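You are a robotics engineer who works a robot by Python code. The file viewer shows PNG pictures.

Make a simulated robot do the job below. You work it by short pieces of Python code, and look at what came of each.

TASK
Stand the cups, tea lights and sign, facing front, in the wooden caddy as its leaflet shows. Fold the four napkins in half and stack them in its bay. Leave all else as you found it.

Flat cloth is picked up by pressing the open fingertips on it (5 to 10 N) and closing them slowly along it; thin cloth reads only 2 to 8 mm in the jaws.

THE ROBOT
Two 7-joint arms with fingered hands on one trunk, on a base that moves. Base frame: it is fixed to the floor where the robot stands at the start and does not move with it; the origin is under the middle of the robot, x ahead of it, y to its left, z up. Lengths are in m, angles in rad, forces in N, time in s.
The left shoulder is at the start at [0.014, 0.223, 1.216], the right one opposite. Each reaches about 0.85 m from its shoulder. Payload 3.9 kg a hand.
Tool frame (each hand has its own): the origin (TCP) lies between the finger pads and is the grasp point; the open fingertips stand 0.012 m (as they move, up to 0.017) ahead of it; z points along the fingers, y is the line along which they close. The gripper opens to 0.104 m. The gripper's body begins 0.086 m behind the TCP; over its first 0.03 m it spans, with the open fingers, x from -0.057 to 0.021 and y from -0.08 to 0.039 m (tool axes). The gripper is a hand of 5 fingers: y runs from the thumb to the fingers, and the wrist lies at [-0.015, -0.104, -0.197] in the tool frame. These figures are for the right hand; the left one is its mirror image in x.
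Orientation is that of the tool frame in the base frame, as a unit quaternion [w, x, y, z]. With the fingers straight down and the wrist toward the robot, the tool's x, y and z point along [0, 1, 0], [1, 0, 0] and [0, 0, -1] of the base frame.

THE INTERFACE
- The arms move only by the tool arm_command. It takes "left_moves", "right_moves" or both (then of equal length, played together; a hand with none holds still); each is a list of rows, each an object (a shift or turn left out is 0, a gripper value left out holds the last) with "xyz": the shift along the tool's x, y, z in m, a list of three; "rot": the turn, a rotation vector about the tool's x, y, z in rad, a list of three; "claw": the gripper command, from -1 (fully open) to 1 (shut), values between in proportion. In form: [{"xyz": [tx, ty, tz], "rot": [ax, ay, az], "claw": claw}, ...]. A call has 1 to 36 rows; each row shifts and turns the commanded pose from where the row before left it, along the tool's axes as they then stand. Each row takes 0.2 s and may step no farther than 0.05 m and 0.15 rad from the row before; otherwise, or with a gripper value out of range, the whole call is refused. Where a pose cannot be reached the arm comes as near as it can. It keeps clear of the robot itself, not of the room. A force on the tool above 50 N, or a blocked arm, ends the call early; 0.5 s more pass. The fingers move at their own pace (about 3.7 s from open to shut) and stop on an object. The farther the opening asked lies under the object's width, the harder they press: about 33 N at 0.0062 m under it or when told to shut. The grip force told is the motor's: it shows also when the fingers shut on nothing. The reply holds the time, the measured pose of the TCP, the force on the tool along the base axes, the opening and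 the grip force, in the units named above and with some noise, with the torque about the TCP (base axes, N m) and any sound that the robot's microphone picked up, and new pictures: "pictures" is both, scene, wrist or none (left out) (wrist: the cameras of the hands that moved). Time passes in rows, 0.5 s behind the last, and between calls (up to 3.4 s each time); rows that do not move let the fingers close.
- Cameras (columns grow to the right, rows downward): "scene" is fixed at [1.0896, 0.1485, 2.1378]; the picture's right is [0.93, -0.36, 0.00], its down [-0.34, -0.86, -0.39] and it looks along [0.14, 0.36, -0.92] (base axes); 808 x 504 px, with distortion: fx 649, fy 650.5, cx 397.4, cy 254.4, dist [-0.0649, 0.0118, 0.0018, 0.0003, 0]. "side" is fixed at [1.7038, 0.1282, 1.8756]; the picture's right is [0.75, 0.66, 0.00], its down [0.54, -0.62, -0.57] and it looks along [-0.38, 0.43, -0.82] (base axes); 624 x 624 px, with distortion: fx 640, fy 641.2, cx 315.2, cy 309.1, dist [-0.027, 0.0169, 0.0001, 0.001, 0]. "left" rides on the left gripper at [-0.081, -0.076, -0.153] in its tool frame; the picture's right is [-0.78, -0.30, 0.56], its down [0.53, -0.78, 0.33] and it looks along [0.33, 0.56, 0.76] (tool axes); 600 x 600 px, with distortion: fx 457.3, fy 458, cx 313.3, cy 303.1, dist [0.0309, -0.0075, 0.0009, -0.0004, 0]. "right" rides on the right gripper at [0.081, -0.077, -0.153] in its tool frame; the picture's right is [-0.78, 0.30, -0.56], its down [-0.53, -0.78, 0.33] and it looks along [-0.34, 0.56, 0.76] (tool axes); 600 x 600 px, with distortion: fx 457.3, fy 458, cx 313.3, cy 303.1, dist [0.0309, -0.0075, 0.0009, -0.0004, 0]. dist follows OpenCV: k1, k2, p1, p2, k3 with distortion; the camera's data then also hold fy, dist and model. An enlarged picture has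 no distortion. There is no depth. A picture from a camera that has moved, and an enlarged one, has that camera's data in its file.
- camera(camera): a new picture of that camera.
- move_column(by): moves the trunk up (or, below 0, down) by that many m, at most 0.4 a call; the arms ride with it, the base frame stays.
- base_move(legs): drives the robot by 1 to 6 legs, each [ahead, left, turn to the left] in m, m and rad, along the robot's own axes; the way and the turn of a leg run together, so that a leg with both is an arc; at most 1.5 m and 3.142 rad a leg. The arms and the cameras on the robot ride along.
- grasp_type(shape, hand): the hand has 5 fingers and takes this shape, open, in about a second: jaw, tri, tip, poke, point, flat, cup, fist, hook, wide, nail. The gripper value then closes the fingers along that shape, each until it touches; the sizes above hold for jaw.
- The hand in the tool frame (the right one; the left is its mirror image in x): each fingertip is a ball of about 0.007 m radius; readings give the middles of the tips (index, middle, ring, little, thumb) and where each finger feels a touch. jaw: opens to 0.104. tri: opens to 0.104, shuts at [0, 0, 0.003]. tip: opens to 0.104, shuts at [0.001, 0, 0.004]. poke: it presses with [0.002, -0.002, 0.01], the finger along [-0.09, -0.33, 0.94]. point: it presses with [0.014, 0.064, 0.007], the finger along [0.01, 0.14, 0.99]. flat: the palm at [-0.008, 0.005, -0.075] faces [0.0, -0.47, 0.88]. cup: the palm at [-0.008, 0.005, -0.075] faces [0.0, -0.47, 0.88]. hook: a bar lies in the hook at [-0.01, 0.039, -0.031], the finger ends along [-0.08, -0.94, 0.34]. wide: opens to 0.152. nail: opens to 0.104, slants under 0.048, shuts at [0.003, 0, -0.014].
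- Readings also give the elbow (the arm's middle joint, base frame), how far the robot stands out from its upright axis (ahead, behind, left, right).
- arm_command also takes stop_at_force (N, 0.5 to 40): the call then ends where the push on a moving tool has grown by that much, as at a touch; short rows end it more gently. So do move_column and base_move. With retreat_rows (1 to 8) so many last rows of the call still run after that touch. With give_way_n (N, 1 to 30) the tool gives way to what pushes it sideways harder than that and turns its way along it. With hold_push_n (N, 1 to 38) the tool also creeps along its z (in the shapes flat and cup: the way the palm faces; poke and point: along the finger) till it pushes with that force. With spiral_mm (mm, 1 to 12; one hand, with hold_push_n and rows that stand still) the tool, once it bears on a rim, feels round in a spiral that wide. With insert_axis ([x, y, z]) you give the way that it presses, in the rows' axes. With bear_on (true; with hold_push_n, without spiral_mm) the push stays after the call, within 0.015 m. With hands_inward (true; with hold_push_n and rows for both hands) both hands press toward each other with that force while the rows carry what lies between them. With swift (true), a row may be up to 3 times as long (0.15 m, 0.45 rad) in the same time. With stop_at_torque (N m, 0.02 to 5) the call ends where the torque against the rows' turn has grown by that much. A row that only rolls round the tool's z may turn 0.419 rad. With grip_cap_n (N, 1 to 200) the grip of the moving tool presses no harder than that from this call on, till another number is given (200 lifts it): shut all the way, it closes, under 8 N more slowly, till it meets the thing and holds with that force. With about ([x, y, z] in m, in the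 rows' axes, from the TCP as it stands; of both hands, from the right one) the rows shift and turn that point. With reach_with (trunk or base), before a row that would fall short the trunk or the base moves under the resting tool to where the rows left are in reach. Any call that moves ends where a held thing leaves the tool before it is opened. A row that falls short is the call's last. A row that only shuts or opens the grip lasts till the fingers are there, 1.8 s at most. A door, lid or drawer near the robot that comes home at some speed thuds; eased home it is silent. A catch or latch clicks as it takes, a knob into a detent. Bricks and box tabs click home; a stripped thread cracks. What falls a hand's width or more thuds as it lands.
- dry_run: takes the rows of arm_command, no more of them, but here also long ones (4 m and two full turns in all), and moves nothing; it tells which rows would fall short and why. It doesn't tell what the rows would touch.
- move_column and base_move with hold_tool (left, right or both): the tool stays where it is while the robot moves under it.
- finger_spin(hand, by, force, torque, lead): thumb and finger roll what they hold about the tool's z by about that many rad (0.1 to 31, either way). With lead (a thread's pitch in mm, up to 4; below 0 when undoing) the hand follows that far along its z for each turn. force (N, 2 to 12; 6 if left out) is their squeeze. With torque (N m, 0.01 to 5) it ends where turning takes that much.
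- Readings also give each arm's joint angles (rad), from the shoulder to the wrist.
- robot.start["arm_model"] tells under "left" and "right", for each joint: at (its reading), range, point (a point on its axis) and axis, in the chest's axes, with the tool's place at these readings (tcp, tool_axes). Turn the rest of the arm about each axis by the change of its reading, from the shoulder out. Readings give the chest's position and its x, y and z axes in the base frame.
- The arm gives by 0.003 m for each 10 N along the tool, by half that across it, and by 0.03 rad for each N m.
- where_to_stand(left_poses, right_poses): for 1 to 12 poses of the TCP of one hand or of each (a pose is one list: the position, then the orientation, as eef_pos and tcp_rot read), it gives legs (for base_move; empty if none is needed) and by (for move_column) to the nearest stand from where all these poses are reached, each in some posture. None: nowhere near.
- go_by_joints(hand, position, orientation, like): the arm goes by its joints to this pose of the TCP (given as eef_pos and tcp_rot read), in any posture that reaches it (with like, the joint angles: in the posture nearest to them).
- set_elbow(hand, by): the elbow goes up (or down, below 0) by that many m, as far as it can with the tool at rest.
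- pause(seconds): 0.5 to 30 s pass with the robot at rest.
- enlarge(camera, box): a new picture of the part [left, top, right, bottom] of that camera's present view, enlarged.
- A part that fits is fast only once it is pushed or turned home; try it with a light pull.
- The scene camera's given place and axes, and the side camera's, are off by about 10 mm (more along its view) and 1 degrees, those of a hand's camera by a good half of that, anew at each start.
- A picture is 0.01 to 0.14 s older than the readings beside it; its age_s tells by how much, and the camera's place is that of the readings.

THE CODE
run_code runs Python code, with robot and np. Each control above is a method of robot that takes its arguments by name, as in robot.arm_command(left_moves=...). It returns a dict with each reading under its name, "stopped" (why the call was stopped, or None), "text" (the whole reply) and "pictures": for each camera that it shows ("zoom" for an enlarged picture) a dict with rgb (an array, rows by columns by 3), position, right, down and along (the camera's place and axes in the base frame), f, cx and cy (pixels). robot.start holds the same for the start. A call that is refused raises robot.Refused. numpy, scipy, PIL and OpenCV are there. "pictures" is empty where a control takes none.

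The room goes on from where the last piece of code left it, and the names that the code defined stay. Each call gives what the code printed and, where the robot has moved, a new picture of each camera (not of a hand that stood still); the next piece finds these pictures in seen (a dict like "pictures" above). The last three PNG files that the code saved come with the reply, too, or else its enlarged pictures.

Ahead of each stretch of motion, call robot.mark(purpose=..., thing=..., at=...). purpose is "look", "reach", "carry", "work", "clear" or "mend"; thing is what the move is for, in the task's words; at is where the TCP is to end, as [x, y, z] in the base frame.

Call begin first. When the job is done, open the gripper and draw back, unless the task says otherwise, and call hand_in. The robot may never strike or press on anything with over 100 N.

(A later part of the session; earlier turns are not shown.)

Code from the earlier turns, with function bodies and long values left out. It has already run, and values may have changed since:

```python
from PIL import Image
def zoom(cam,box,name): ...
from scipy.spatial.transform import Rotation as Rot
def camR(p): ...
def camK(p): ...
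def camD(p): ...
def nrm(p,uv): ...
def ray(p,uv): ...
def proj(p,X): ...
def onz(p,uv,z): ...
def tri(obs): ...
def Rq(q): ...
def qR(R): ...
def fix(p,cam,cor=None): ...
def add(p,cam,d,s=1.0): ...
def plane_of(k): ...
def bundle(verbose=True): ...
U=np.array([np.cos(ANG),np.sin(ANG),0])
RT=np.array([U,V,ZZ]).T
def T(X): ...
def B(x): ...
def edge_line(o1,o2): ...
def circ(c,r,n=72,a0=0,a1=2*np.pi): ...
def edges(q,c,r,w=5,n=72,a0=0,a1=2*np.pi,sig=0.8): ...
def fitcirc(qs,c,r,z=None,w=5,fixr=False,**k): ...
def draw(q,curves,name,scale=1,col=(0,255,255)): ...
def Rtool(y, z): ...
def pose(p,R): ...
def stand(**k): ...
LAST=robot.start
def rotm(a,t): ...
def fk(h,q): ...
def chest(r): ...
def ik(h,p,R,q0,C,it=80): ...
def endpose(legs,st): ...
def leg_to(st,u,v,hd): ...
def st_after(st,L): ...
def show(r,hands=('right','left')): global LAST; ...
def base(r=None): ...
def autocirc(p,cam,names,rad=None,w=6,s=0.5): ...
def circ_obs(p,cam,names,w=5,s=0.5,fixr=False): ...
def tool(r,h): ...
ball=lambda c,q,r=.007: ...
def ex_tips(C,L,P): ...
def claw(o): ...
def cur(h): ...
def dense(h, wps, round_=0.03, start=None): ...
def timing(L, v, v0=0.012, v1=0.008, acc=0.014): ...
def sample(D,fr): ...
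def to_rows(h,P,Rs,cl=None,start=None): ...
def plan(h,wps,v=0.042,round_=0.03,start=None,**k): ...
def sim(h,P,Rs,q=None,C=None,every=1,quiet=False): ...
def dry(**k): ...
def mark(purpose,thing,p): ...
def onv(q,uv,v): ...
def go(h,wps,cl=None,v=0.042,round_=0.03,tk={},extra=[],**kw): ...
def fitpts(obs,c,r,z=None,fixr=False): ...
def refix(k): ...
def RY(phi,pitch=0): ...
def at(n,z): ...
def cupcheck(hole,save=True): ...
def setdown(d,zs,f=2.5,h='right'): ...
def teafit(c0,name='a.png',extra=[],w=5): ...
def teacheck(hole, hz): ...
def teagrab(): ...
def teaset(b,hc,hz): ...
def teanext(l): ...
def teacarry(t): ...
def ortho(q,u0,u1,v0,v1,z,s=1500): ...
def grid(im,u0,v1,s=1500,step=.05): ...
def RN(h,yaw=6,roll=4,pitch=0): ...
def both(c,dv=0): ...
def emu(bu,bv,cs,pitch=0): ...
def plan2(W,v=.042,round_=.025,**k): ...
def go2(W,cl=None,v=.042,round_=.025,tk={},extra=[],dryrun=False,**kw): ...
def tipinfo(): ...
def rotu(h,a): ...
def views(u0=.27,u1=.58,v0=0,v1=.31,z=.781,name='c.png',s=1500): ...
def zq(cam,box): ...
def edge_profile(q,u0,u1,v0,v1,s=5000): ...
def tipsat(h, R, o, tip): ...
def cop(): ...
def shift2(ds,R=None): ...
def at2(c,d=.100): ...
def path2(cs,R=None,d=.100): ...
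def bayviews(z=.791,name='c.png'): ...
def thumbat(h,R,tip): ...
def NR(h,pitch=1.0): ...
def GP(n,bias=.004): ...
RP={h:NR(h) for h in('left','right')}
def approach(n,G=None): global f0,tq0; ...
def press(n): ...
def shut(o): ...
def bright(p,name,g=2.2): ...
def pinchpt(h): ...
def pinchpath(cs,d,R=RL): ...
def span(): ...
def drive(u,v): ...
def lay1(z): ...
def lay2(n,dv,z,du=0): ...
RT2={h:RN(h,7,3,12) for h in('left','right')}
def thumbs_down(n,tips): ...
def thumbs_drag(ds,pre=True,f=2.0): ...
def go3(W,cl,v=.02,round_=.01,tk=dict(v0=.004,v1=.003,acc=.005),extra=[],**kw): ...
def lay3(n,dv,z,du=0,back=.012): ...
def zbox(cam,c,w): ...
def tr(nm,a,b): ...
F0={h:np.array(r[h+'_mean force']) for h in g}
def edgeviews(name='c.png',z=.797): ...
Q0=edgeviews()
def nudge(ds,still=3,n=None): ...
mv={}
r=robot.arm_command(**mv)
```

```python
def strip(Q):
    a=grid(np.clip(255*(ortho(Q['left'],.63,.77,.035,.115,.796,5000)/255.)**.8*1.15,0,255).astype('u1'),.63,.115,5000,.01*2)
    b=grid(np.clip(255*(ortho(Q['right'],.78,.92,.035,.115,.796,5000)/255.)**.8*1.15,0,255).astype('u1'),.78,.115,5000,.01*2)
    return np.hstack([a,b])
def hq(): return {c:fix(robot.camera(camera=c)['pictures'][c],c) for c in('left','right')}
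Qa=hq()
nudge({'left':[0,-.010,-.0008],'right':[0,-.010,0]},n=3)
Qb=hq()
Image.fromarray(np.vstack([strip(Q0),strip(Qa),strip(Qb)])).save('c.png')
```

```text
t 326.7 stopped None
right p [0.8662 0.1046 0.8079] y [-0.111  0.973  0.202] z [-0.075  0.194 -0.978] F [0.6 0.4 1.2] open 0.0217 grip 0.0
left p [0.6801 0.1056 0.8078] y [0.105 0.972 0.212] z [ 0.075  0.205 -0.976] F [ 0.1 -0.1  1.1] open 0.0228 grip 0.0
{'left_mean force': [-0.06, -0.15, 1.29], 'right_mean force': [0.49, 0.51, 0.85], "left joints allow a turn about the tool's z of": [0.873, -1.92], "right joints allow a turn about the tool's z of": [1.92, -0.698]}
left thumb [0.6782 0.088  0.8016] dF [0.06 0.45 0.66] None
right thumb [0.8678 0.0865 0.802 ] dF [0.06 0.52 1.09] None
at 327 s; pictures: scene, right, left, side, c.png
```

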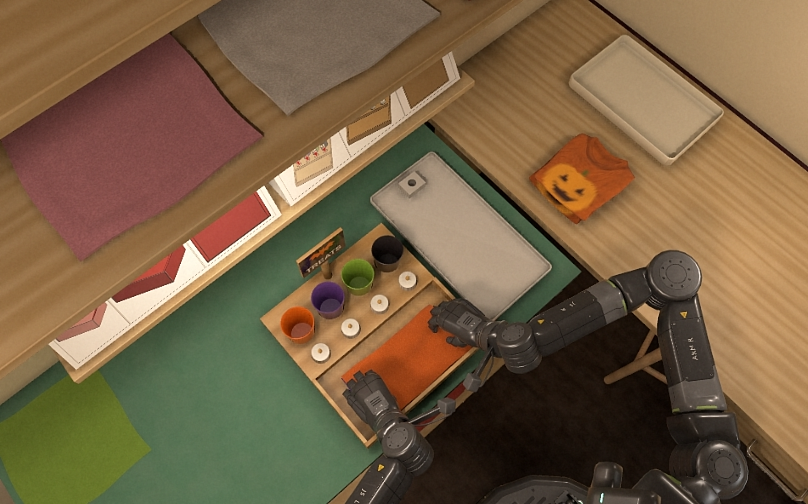

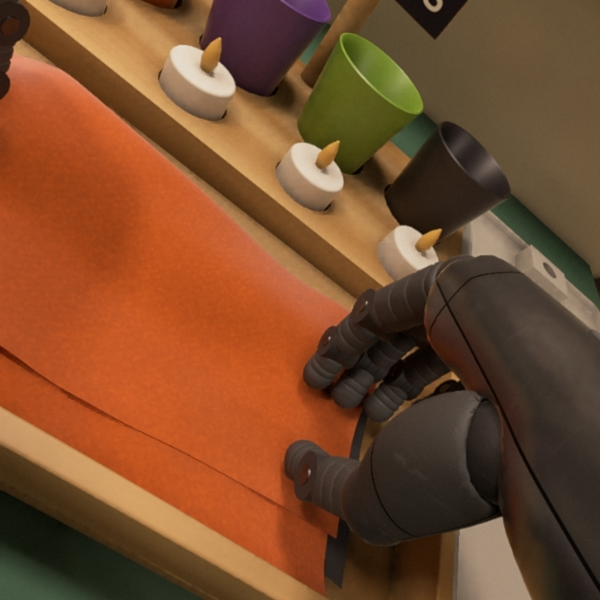

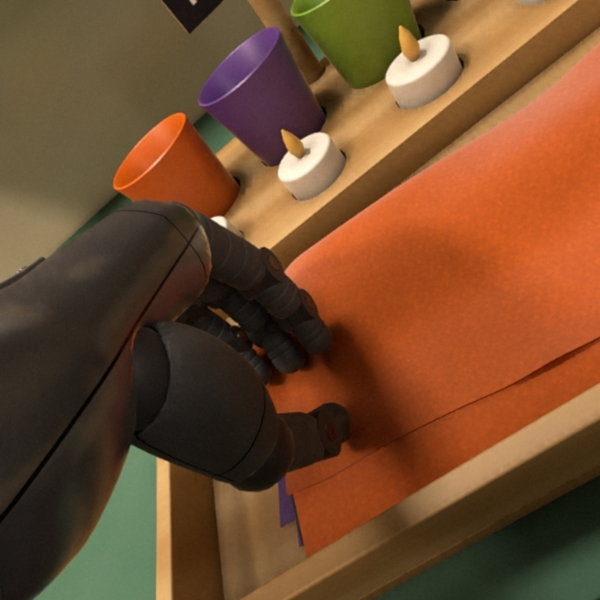

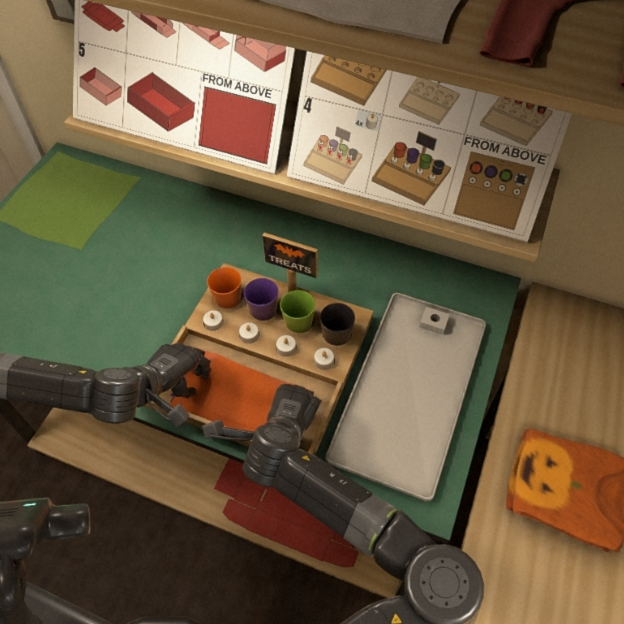

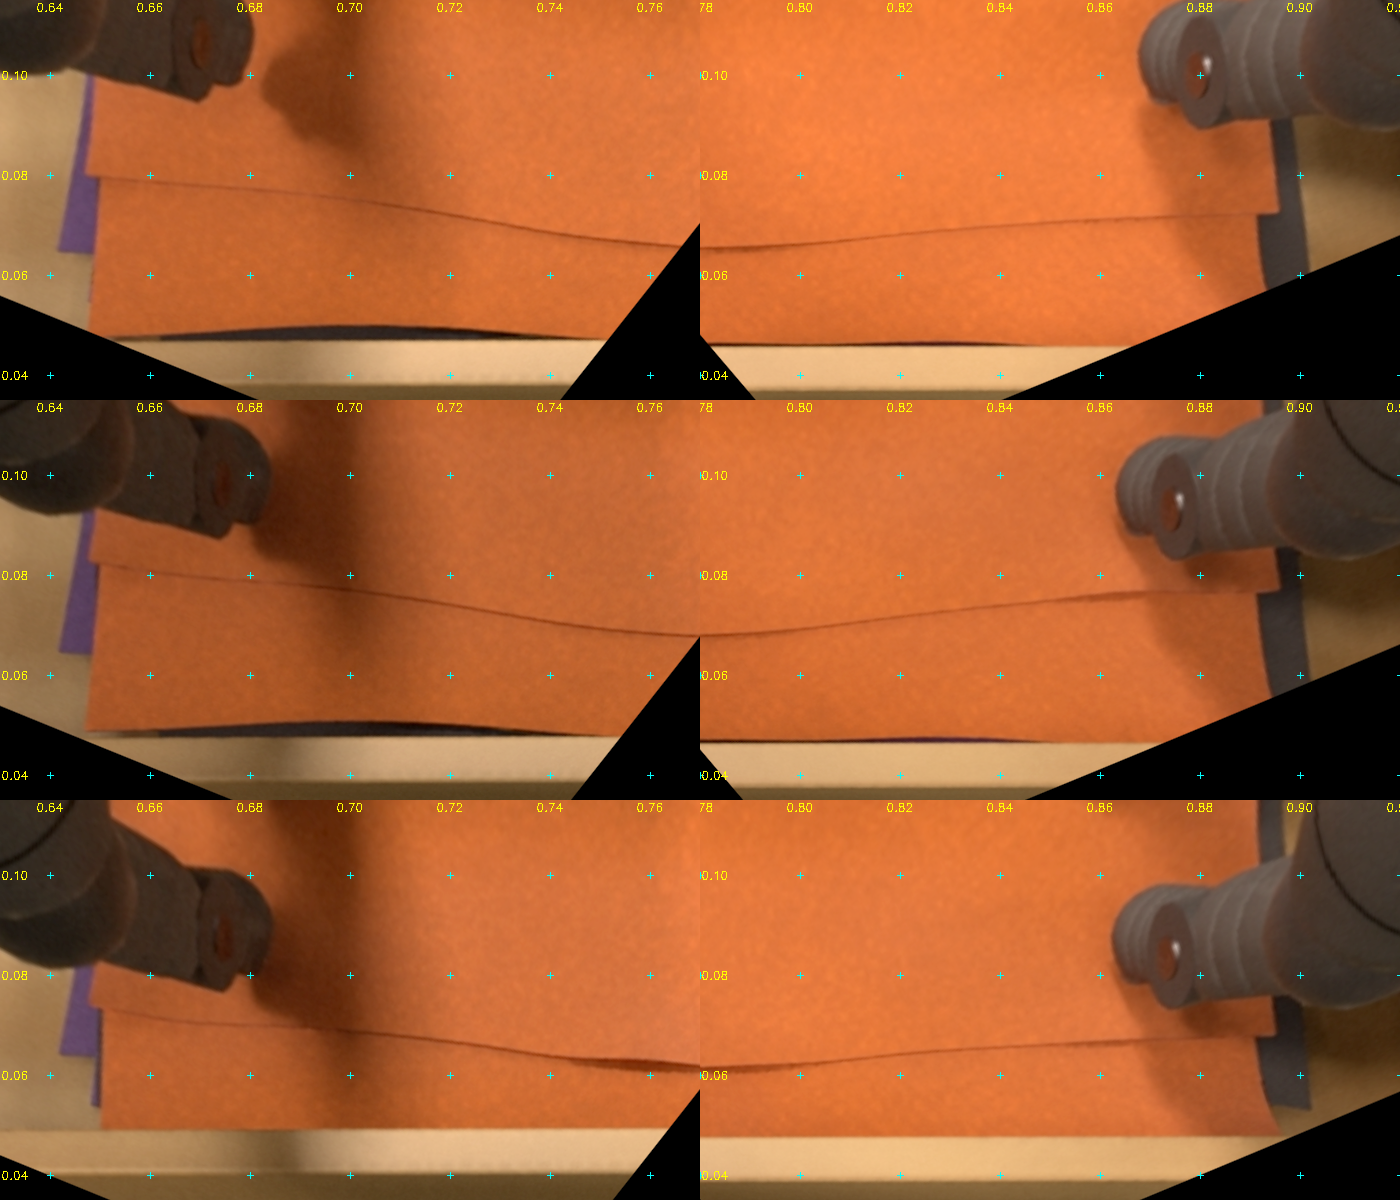

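```python
Q2=edgeviews()
p=zbox('scene',[.77,.05,.8],55);bright(p,'a.png',1.6)
```

```text
at 327 s; pictures: c.png, a.png
```

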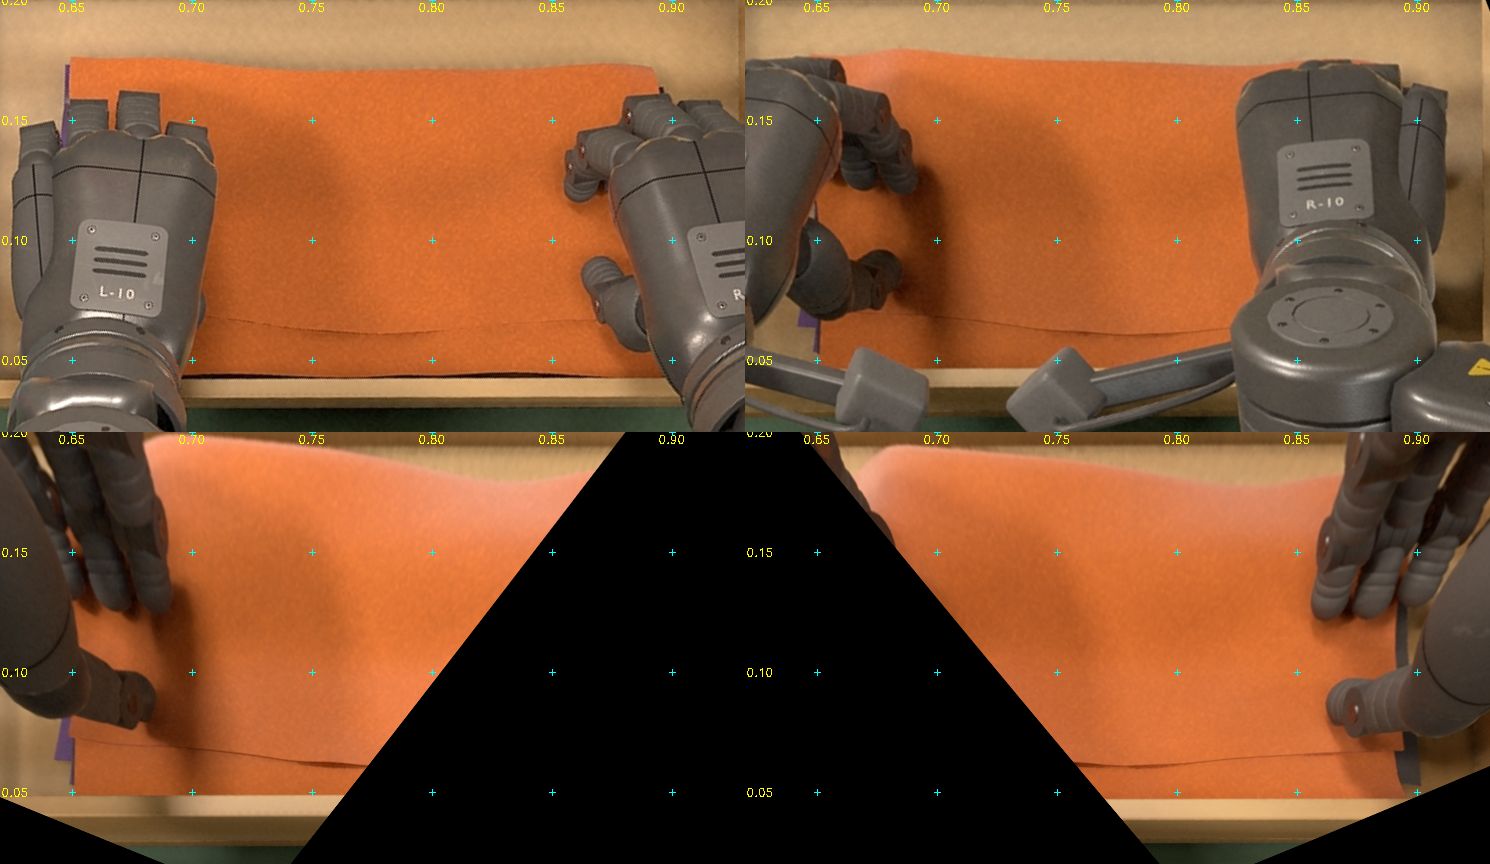

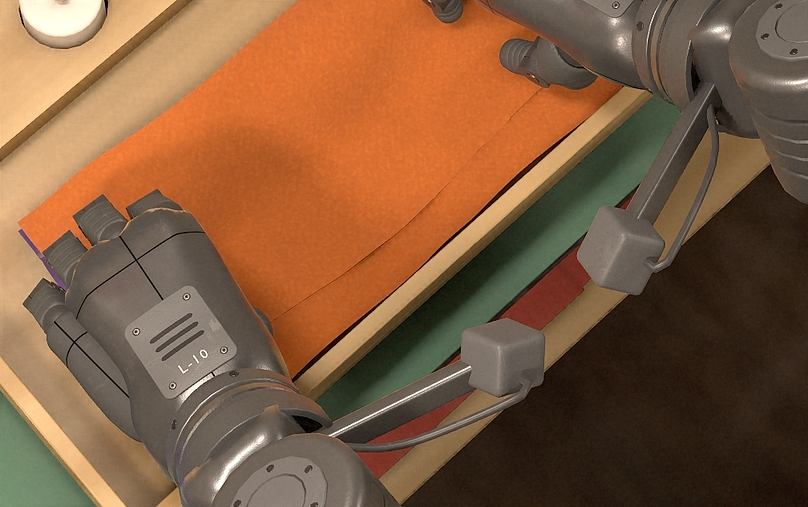

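```python
mv={}
for h,dz in(('left',.0005),('right',.001)):
    p,R=cur(h);mv[h+'_moves']=to_rows(h,[p+[0,0,dz],p+[0,-.003,dz],p+[0,-.006,dz],p+[0,-.008,dz]],[R]*4)+[{}]*3
r=robot.arm_command(**mv);show(r)
for h in('left','right'):
    p,R=cur(h);print(h,'thumb',(p+RT.T@R@np.array(LAST[h+'_fingertips'][4])).round(4),'dF',((np.array(r[h+'_mean force'])-F0[h])@RT).round(2),r.get(h+'_touch'))
Q3=edgeviews();Image.fromarray(np.vstack([strip(Qb),strip(Q3)])).save('b.png')
```

```text
t 328.5 stopped None
right p [0.8662 0.0964 0.8087] y [-0.111  0.973  0.202] z [-0.075  0.194 -0.978] F [0.8 0.1 0.1] open 0.0224 grip 0.0
left p [0.6801 0.098  0.808 ] y [0.105 0.972 0.212] z [ 0.075  0.205 -0.976] F [ 0.1 -0.4  1.3] open 0.0205 grip 0.2
{'left_mean force': [0.07, -0.34, 0.84], 'right_mean force': [0.62, 0.37, 0.29], "left joints allow a turn about the tool's z of": [0.873, -1.92], "right joints allow a turn about the tool's z of": [1.92, -0.873]}
left thumb [0.6781 0.0804 0.8018] dF [0.12 0.22 0.21] None
right thumb [0.8689 0.078  0.8027] dF [0.14 0.34 0.53] None
at 329 s; pictures: scene, right, left, side, c.png, b.png
```

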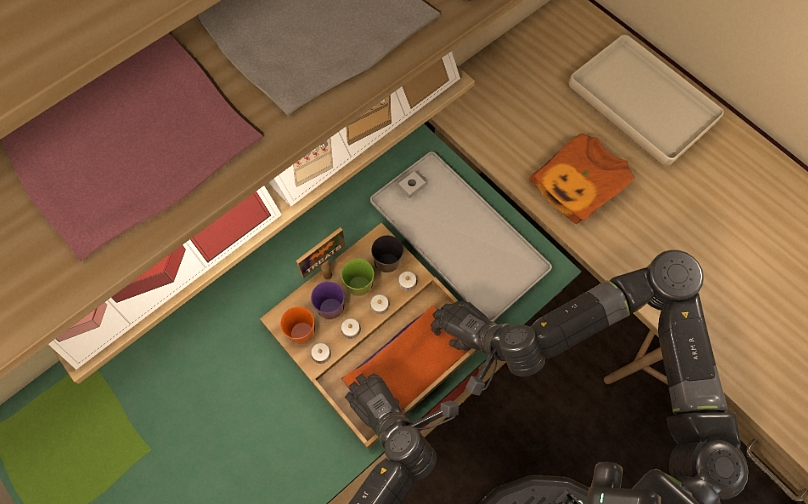

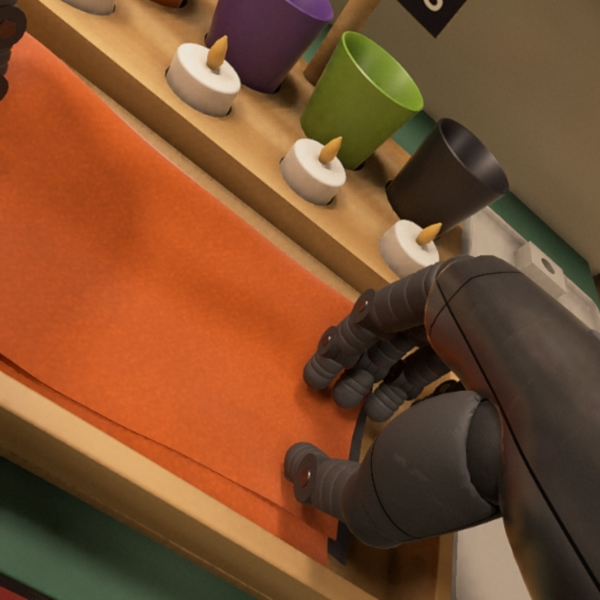

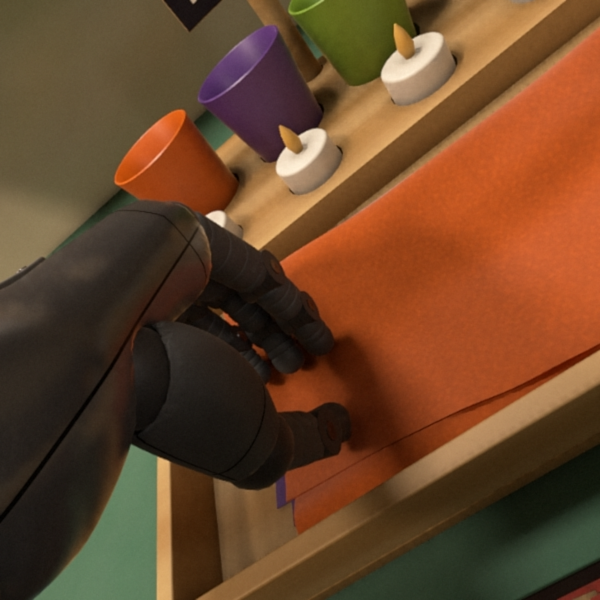

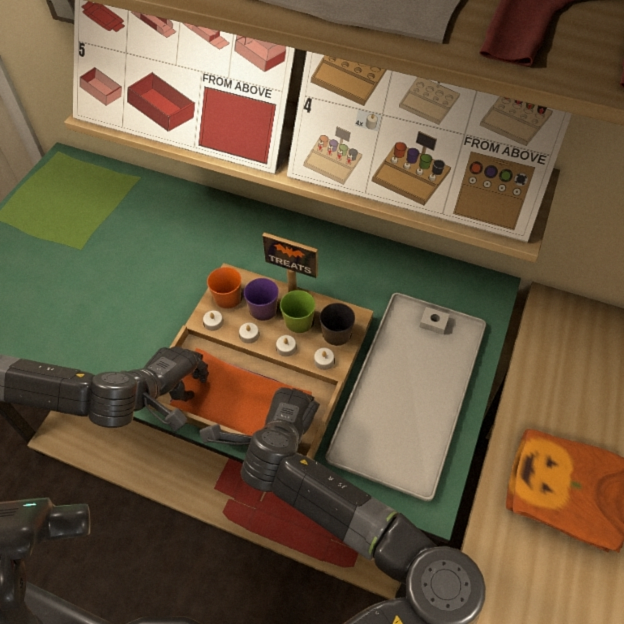

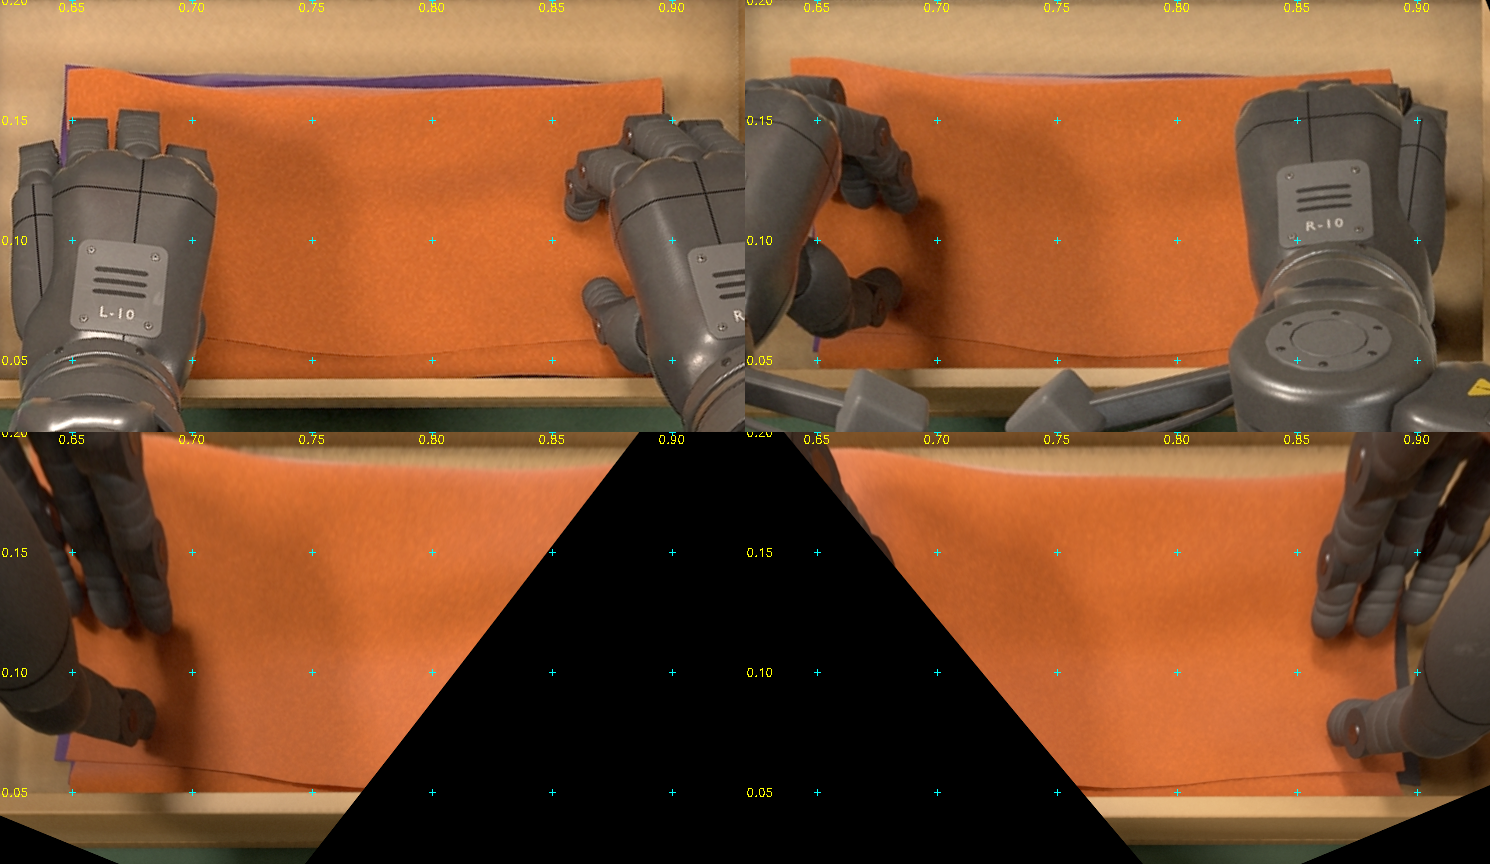

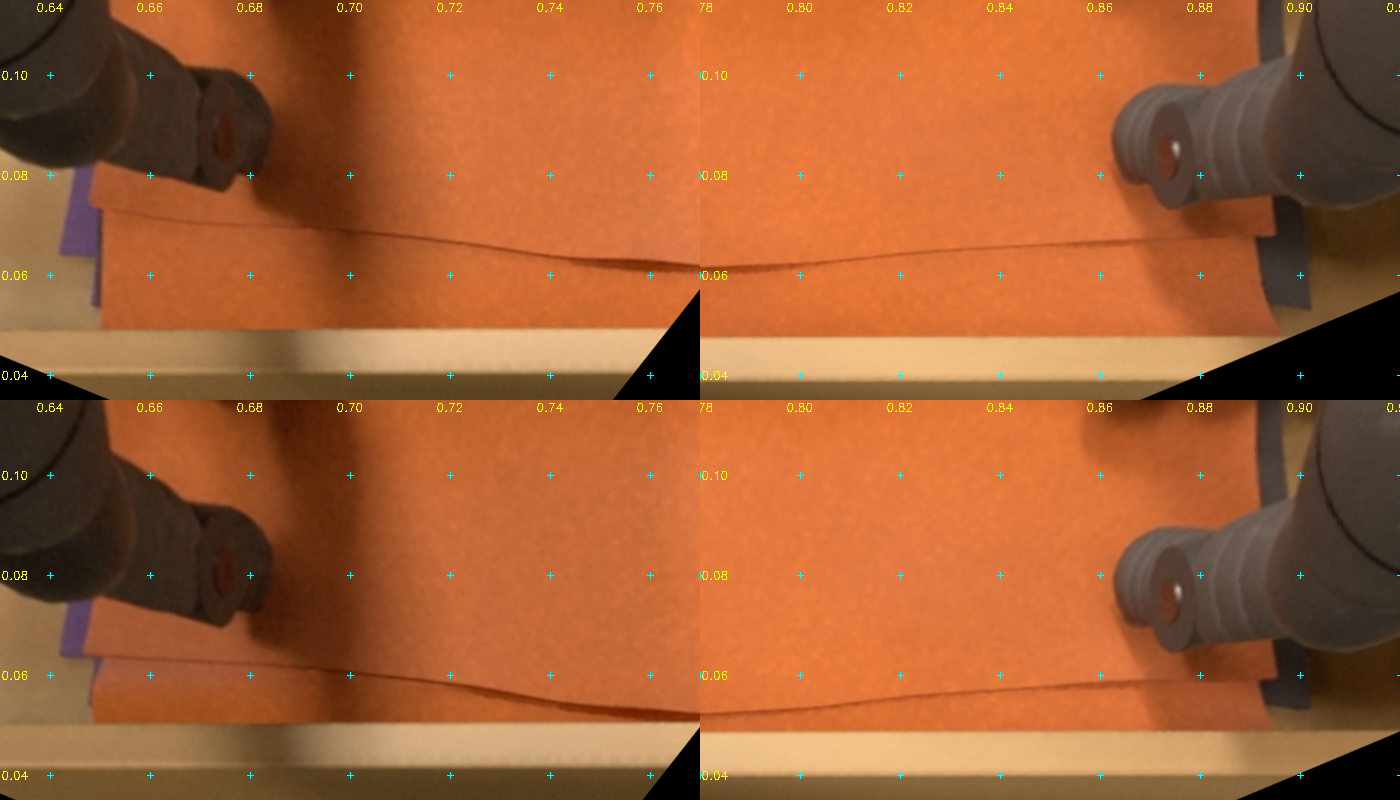

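```python
RG={h:Rot.from_rotvec(U*a).as_matrix()@RP[h] for h,a in(('left',-.010),('right',-.007))}
mark('clear','orange napkin',[.867,.125,.92])
W={h:[(cur(h)[0]+[0,0,.03],RT2[h]),(at2([.769,.125,.92],.096)[h],RG[h])] for h in('left','right')}
S=plan2(W,.03,.015,v0=.004,v1=.008,acc=.007);n=len(S['left'][0]);print(n)
mv={h+'_moves':to_rows(h,*S[h],[None]*3+[claw(.06)]*(n-3)) for h in S}
t=[l[:300] for l in robot.dry_run(**mv)['text'].split('\n') if 'fingertips' not in l];assert t==['every row is in reach'],t
r=robot.arm_command(**mv);show(r)
Q4=edgeviews('a.png')
qg=views(-.01,.31,.29,.6,.78,'c.png',2000)
```

```text
8
t 330.5 stopped None
right p [0.8647 0.1251 0.9204] y [-0.12   0.993  0.012] z [-0.035  0.008 -0.999] F [ 0.6 -0.2  0. ] open 0.0581 grip 0.1
left p [0.6738 0.1252 0.9199] y [0.128 0.992 0.006] z [ 0.039  0.001 -0.999] F [ 0.  -0.5  0.3] open 0.0597 grip 0.1
{"left joints allow a turn about the tool's z of": [2.269, -2.094], "right joints allow a turn about the tool's z of": [2.094, -2.269]}
at 331 s; pictures: scene, right, left, side, a.png, c.png
```

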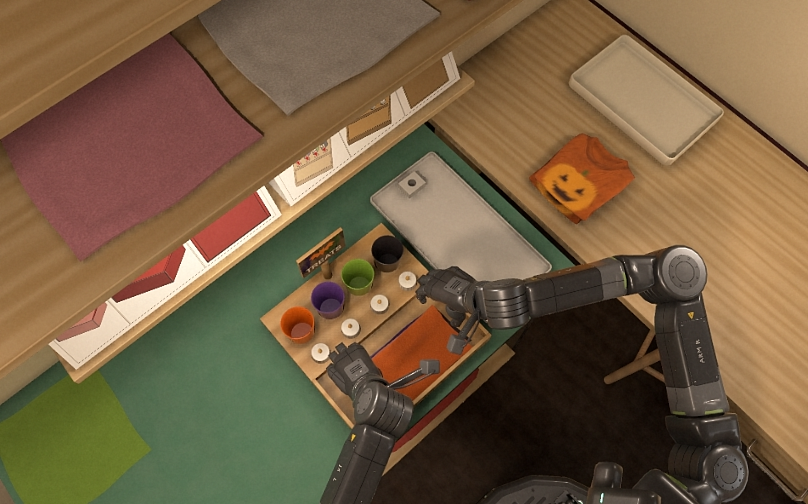

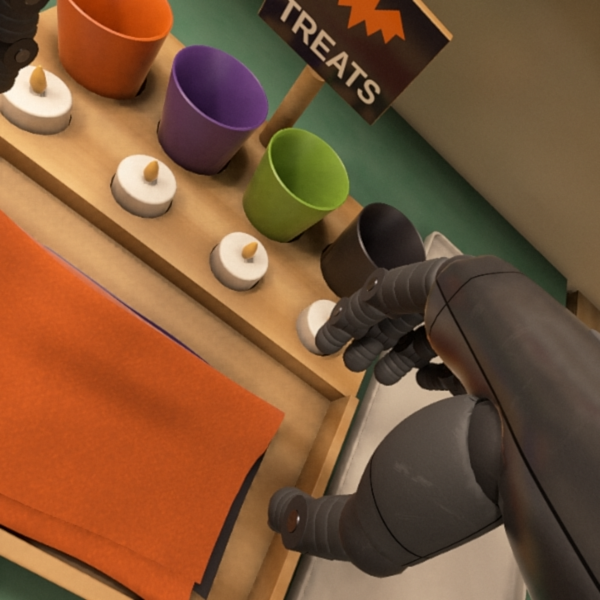

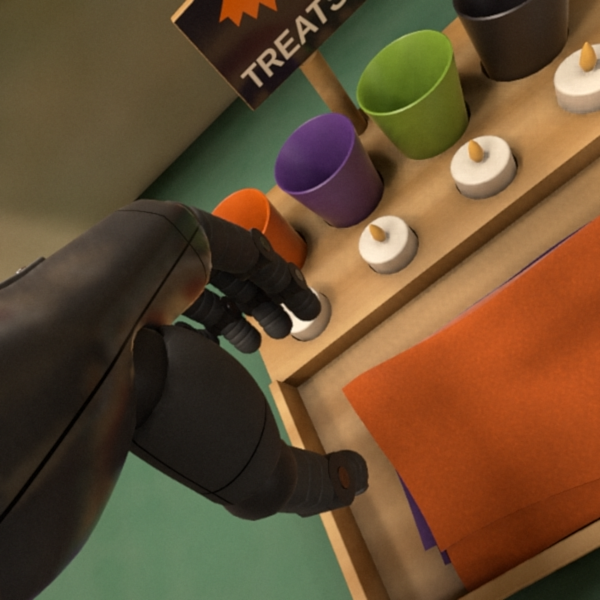

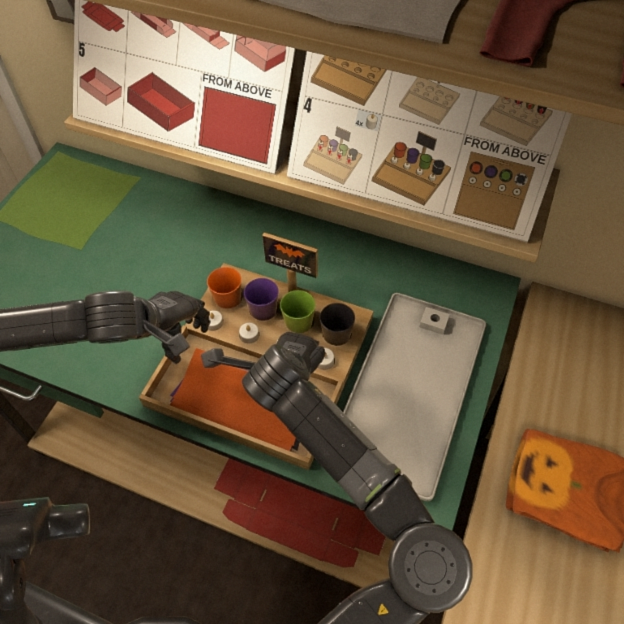

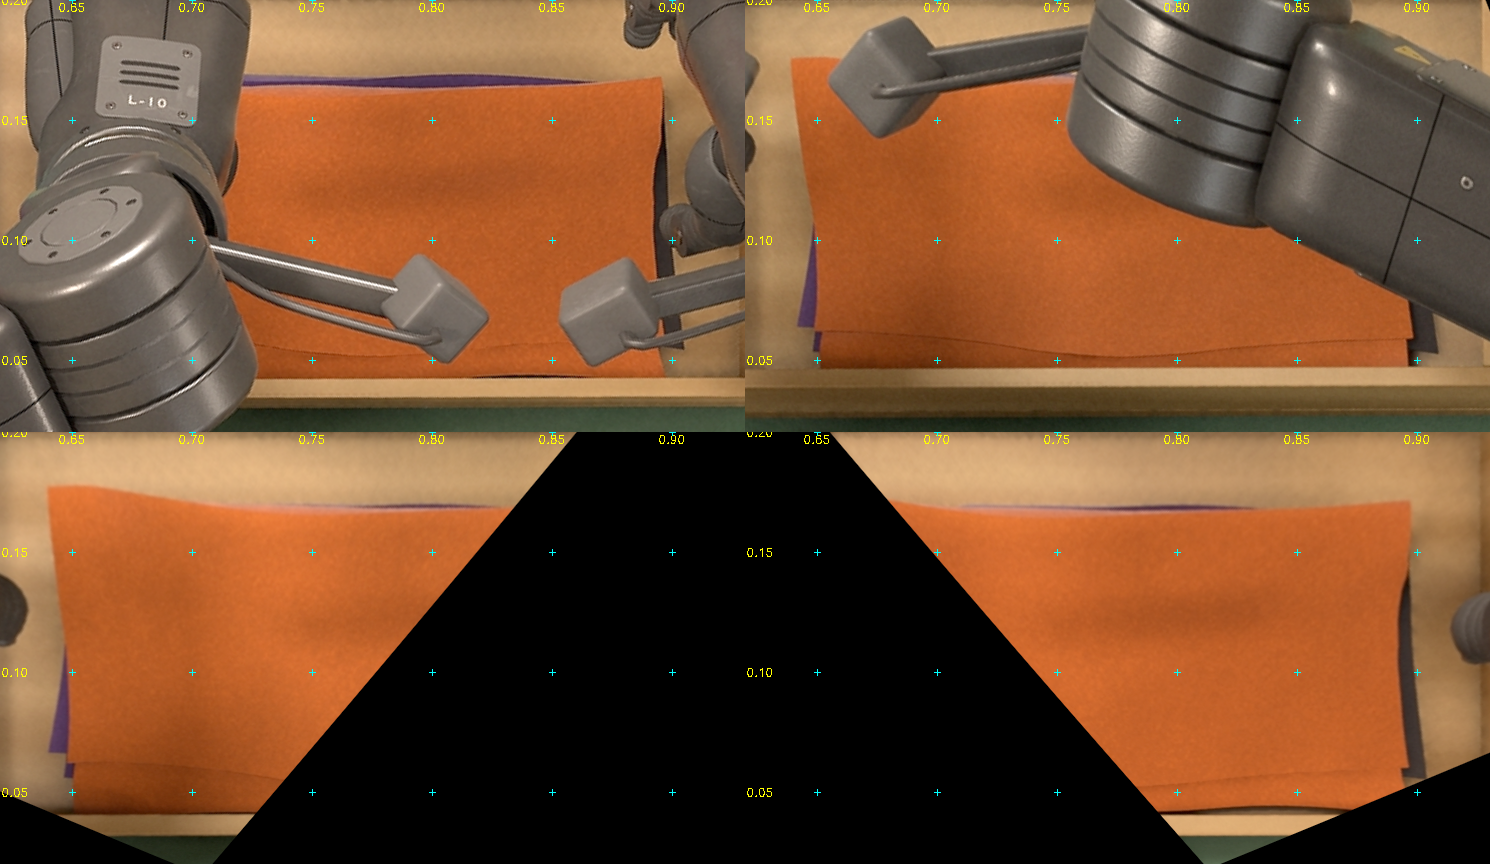

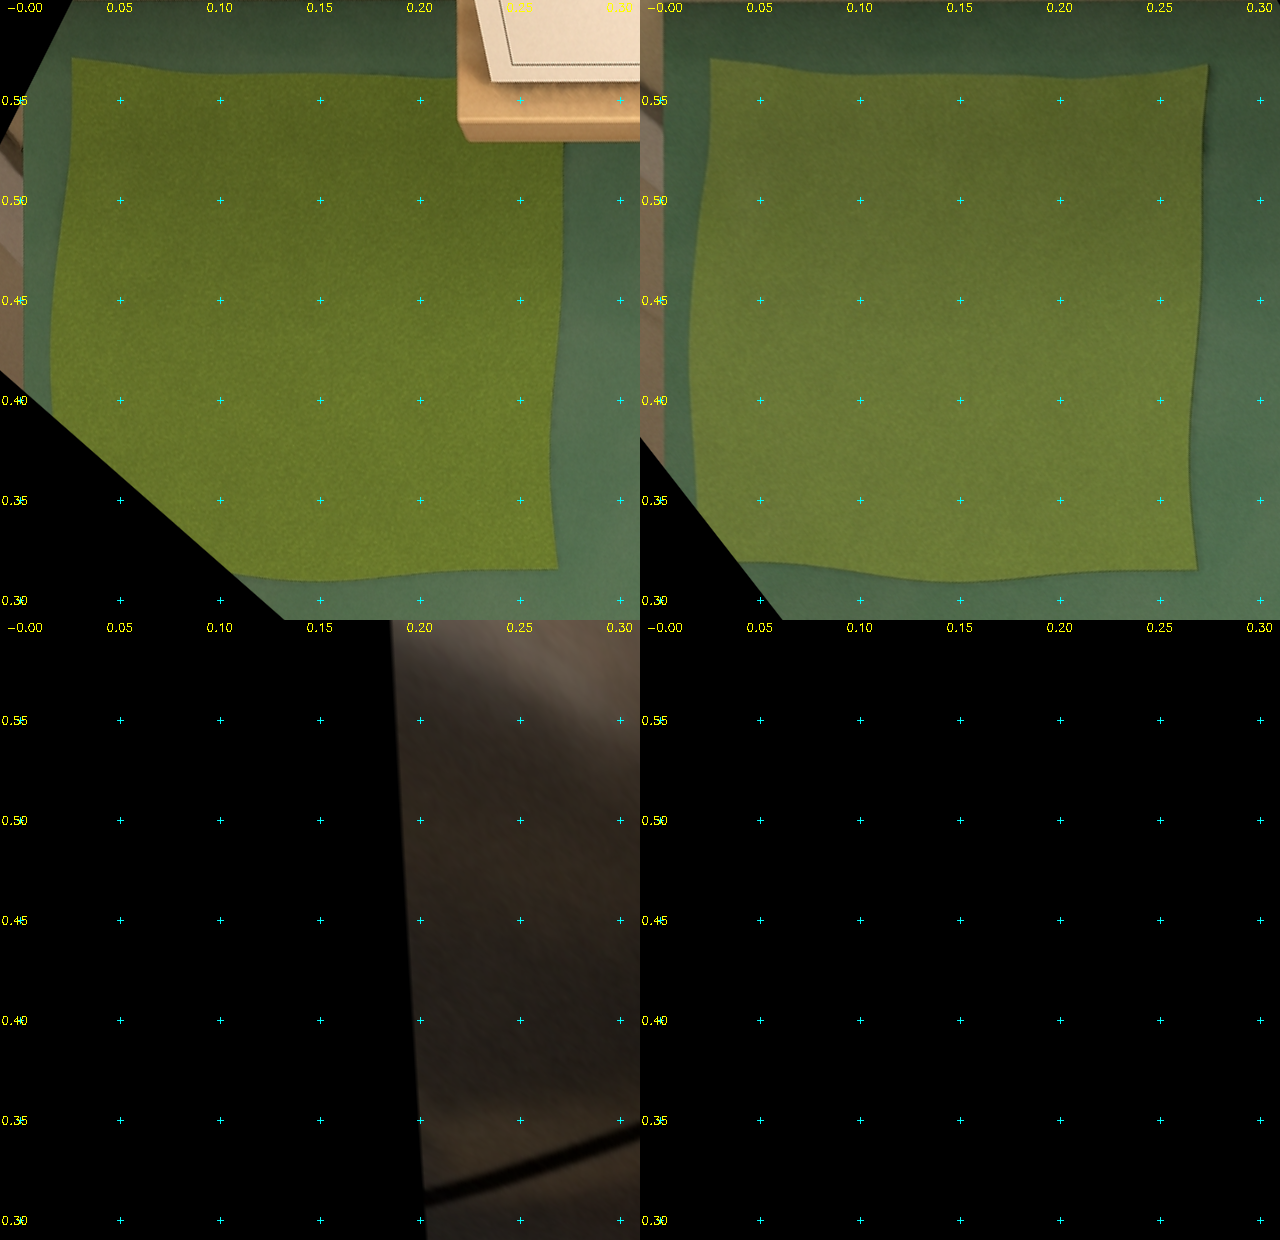

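```python
G={'left':np.array([.046,.4535,0]),'right':np.array([.240,.4485,0])}
mark('reach','green napkin',G['right']+[0,0,.7965])
drive(.143,-.298)
W={h:[(G[h]+[0,-.035,.83],RG[h]),(G[h]+[0,0,.812],RG[h]),(G[h]+[0,0,.7965],RG[h])] for h in G}
r=go3(W,{},v=.03,round_=.012,tk=dict(v0=.01,v1=.002,acc=.007),extra=[{}]);tipinfo()
tq0={h:RT.T@np.array(r[h+'_ft_torque']) for h in G};f0={h:RT.T@np.array(r[h+'_force']) for h in G}
qg=views(-.01,.31,.29,.6,.78,'c.png',1500)
```

```text
t 334.2 stopped None
right p [0.2356 0.2988 0.9202] y [-0.114  0.993  0.014] z [-0.037  0.01  -0.999] F [ 0.5 -0.2 -0.2] open 0.0581 grip 0.0
left p [0.044  0.299  0.9203] y [0.128 0.992 0.006] z [ 0.037  0.001 -0.999] F [-0.  -0.4  0.3] open 0.0597 grip 0.0
base [ 0.1376 -0.3043] 89.89084198228599 chest [ 0.1398 -0.2571  1.0036] [[0.006, 0.969, -0.249], [-1.0, 0.006, 0.001], [0.002, 0.249, 0.969]] [0.67, 0.44, 0.46, 0.46] [-0.127, 0.265]
12 rows
t 336.8 stopped None
right p [0.2389 0.4492 0.7961] y [-0.123  0.992  0.01 ] z [-0.042  0.004 -0.999] F [ 0.4 -0.1 -0.1] open 0.0581 grip 0.0
left p [0.0453 0.4543 0.7965] y [0.122 0.992 0.008] z [ 0.042  0.003 -0.999] F [ 0.2 -0.5  0.6] open 0.0597 grip 0.1
{"left joints allow a turn about the tool's z of": [0.873, -1.047], "right joints allow a turn about the tool's z of": [1.047, -0.873]}
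left [[0.0557, 0.4898, 0.7935], [0.0391, 0.4925, 0.792], [0.0219, 0.4949, 0.7949], [0.0408, 0.4159, 0.7933]] torque [0.03 0.05 0.02]
right [[0.2287, 0.4847, 0.7921], [0.2452, 0.4873, 0.7921], [0.263, 0.4896, 0.7955], [0.2433, 0.4118, 0.7925]] torque [0.03 0.08 0.  ]
at 337 s; pictures: scene, right, left, side, c.png
```

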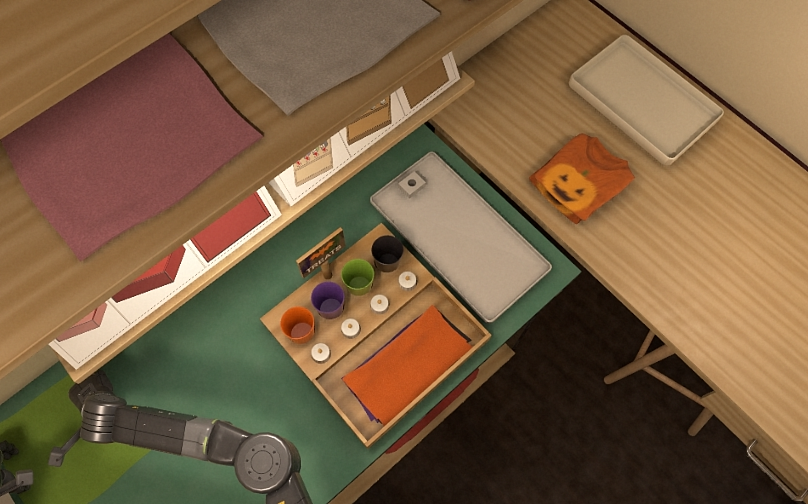

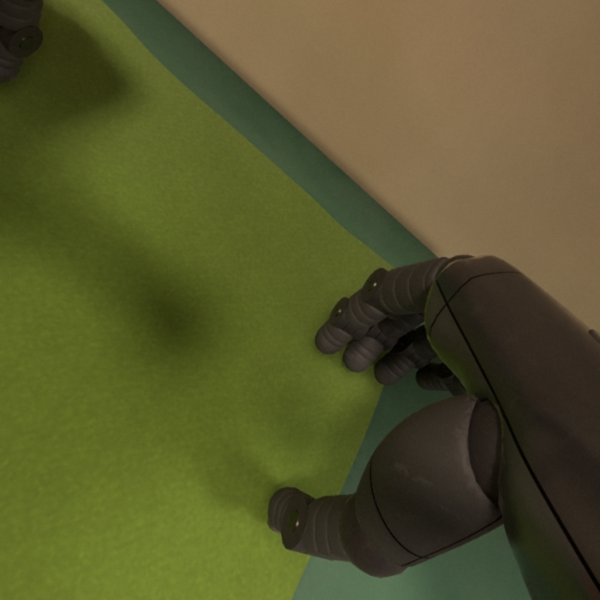

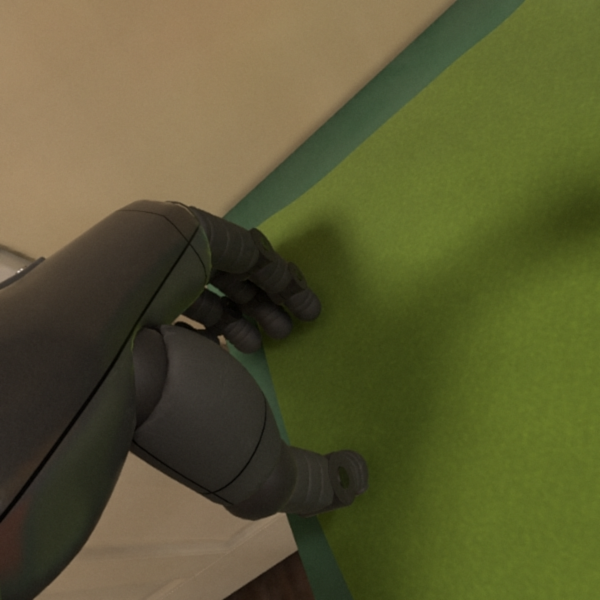

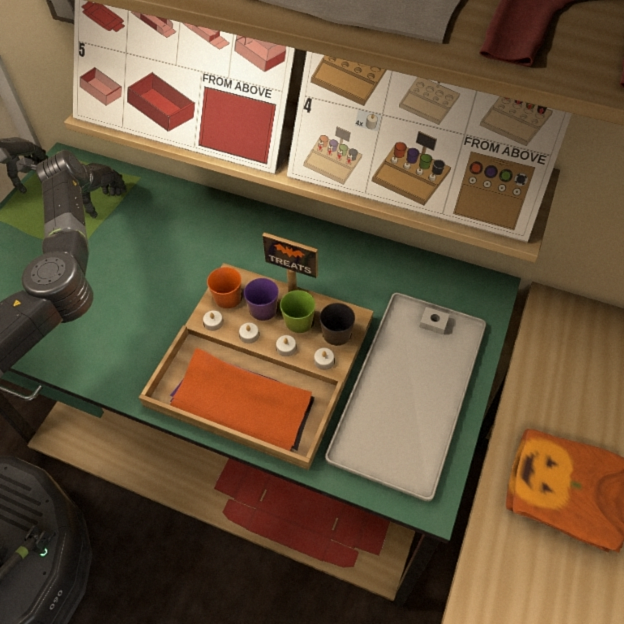

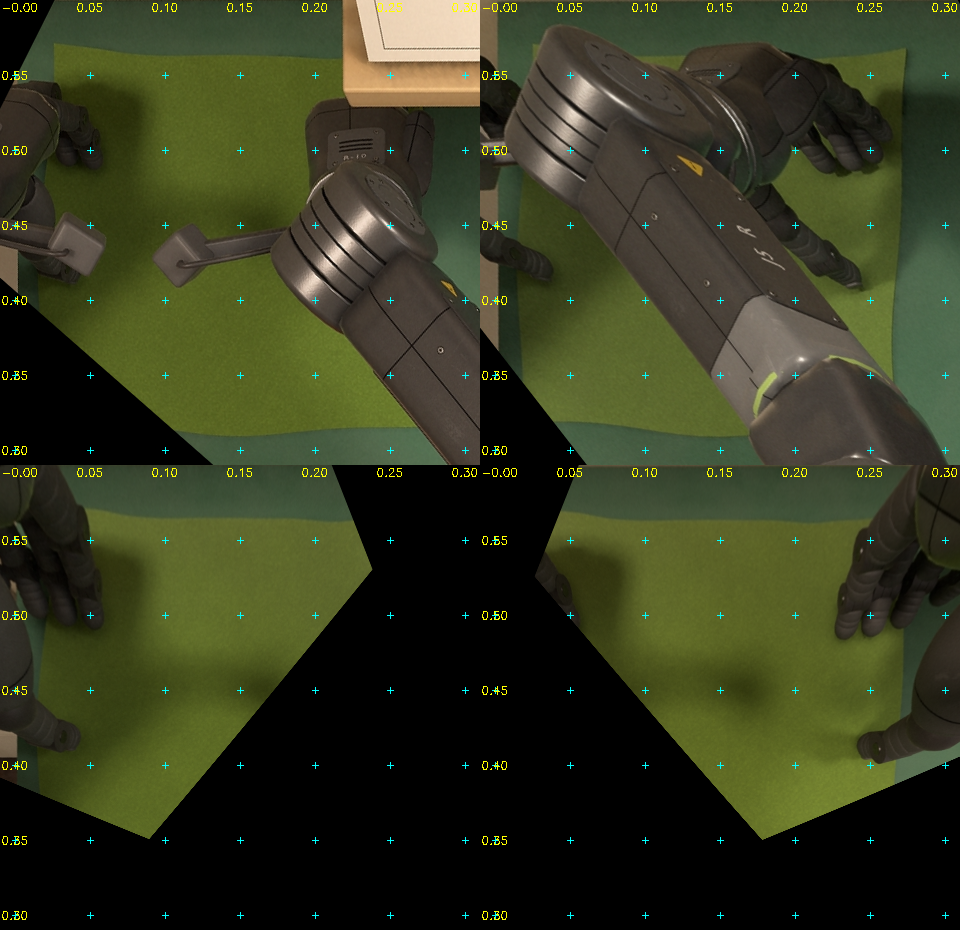

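```python
mark('work','green napkin',cur('right')[0]-[0,0,.004])
rows=[dict(xyz=[0,0,.003]),dict(xyz=[0,0,.001]),{},{},{},{}]
r=robot.arm_command(left_moves=rows,right_moves=rows,hold_push_n=5,grip_cap_n=8);show(r);tipinfo();o=cop()
```

```text
t 338.6 stopped None
right p [0.2389 0.4498 0.7924] y [-0.12   0.993  0.011] z [-0.042  0.007 -0.999] F [ 2.  -0.5  5.7] open 0.06 grip 0.1
left p [0.0456 0.4545 0.7926] y [0.122 0.992 0.014] z [ 0.041  0.009 -0.999] F [-0.9 -0.3  6.1] open 0.06 grip 0.1
{'left_mean force': [-0.56, -0.43, 6.29], 'right_mean force': [1.18, 0.35, 6.35], "left joints allow a turn about the tool's z of": [0.873, -1.047], "right joints allow a turn about the tool's z of": [1.047, -0.873]}
left [[0.0561, 0.49, 0.7898], [0.0394, 0.4927, 0.7884], [0.0223, 0.4951, 0.7913], [0.0412, 0.4161, 0.7892]] torque [0.1  0.13 0.02]
right [[0.2288, 0.4854, 0.7884], [0.2453, 0.4879, 0.7885], [0.2631, 0.4901, 0.7919], [0.2432, 0.411, 0.79]] torque [ 0.05  0.03 -0.03]
left Fz 5.5 cop 0.012
right Fz 5.8 cop 0.0054
at 339 s; pictures: scene, right, left, side
```

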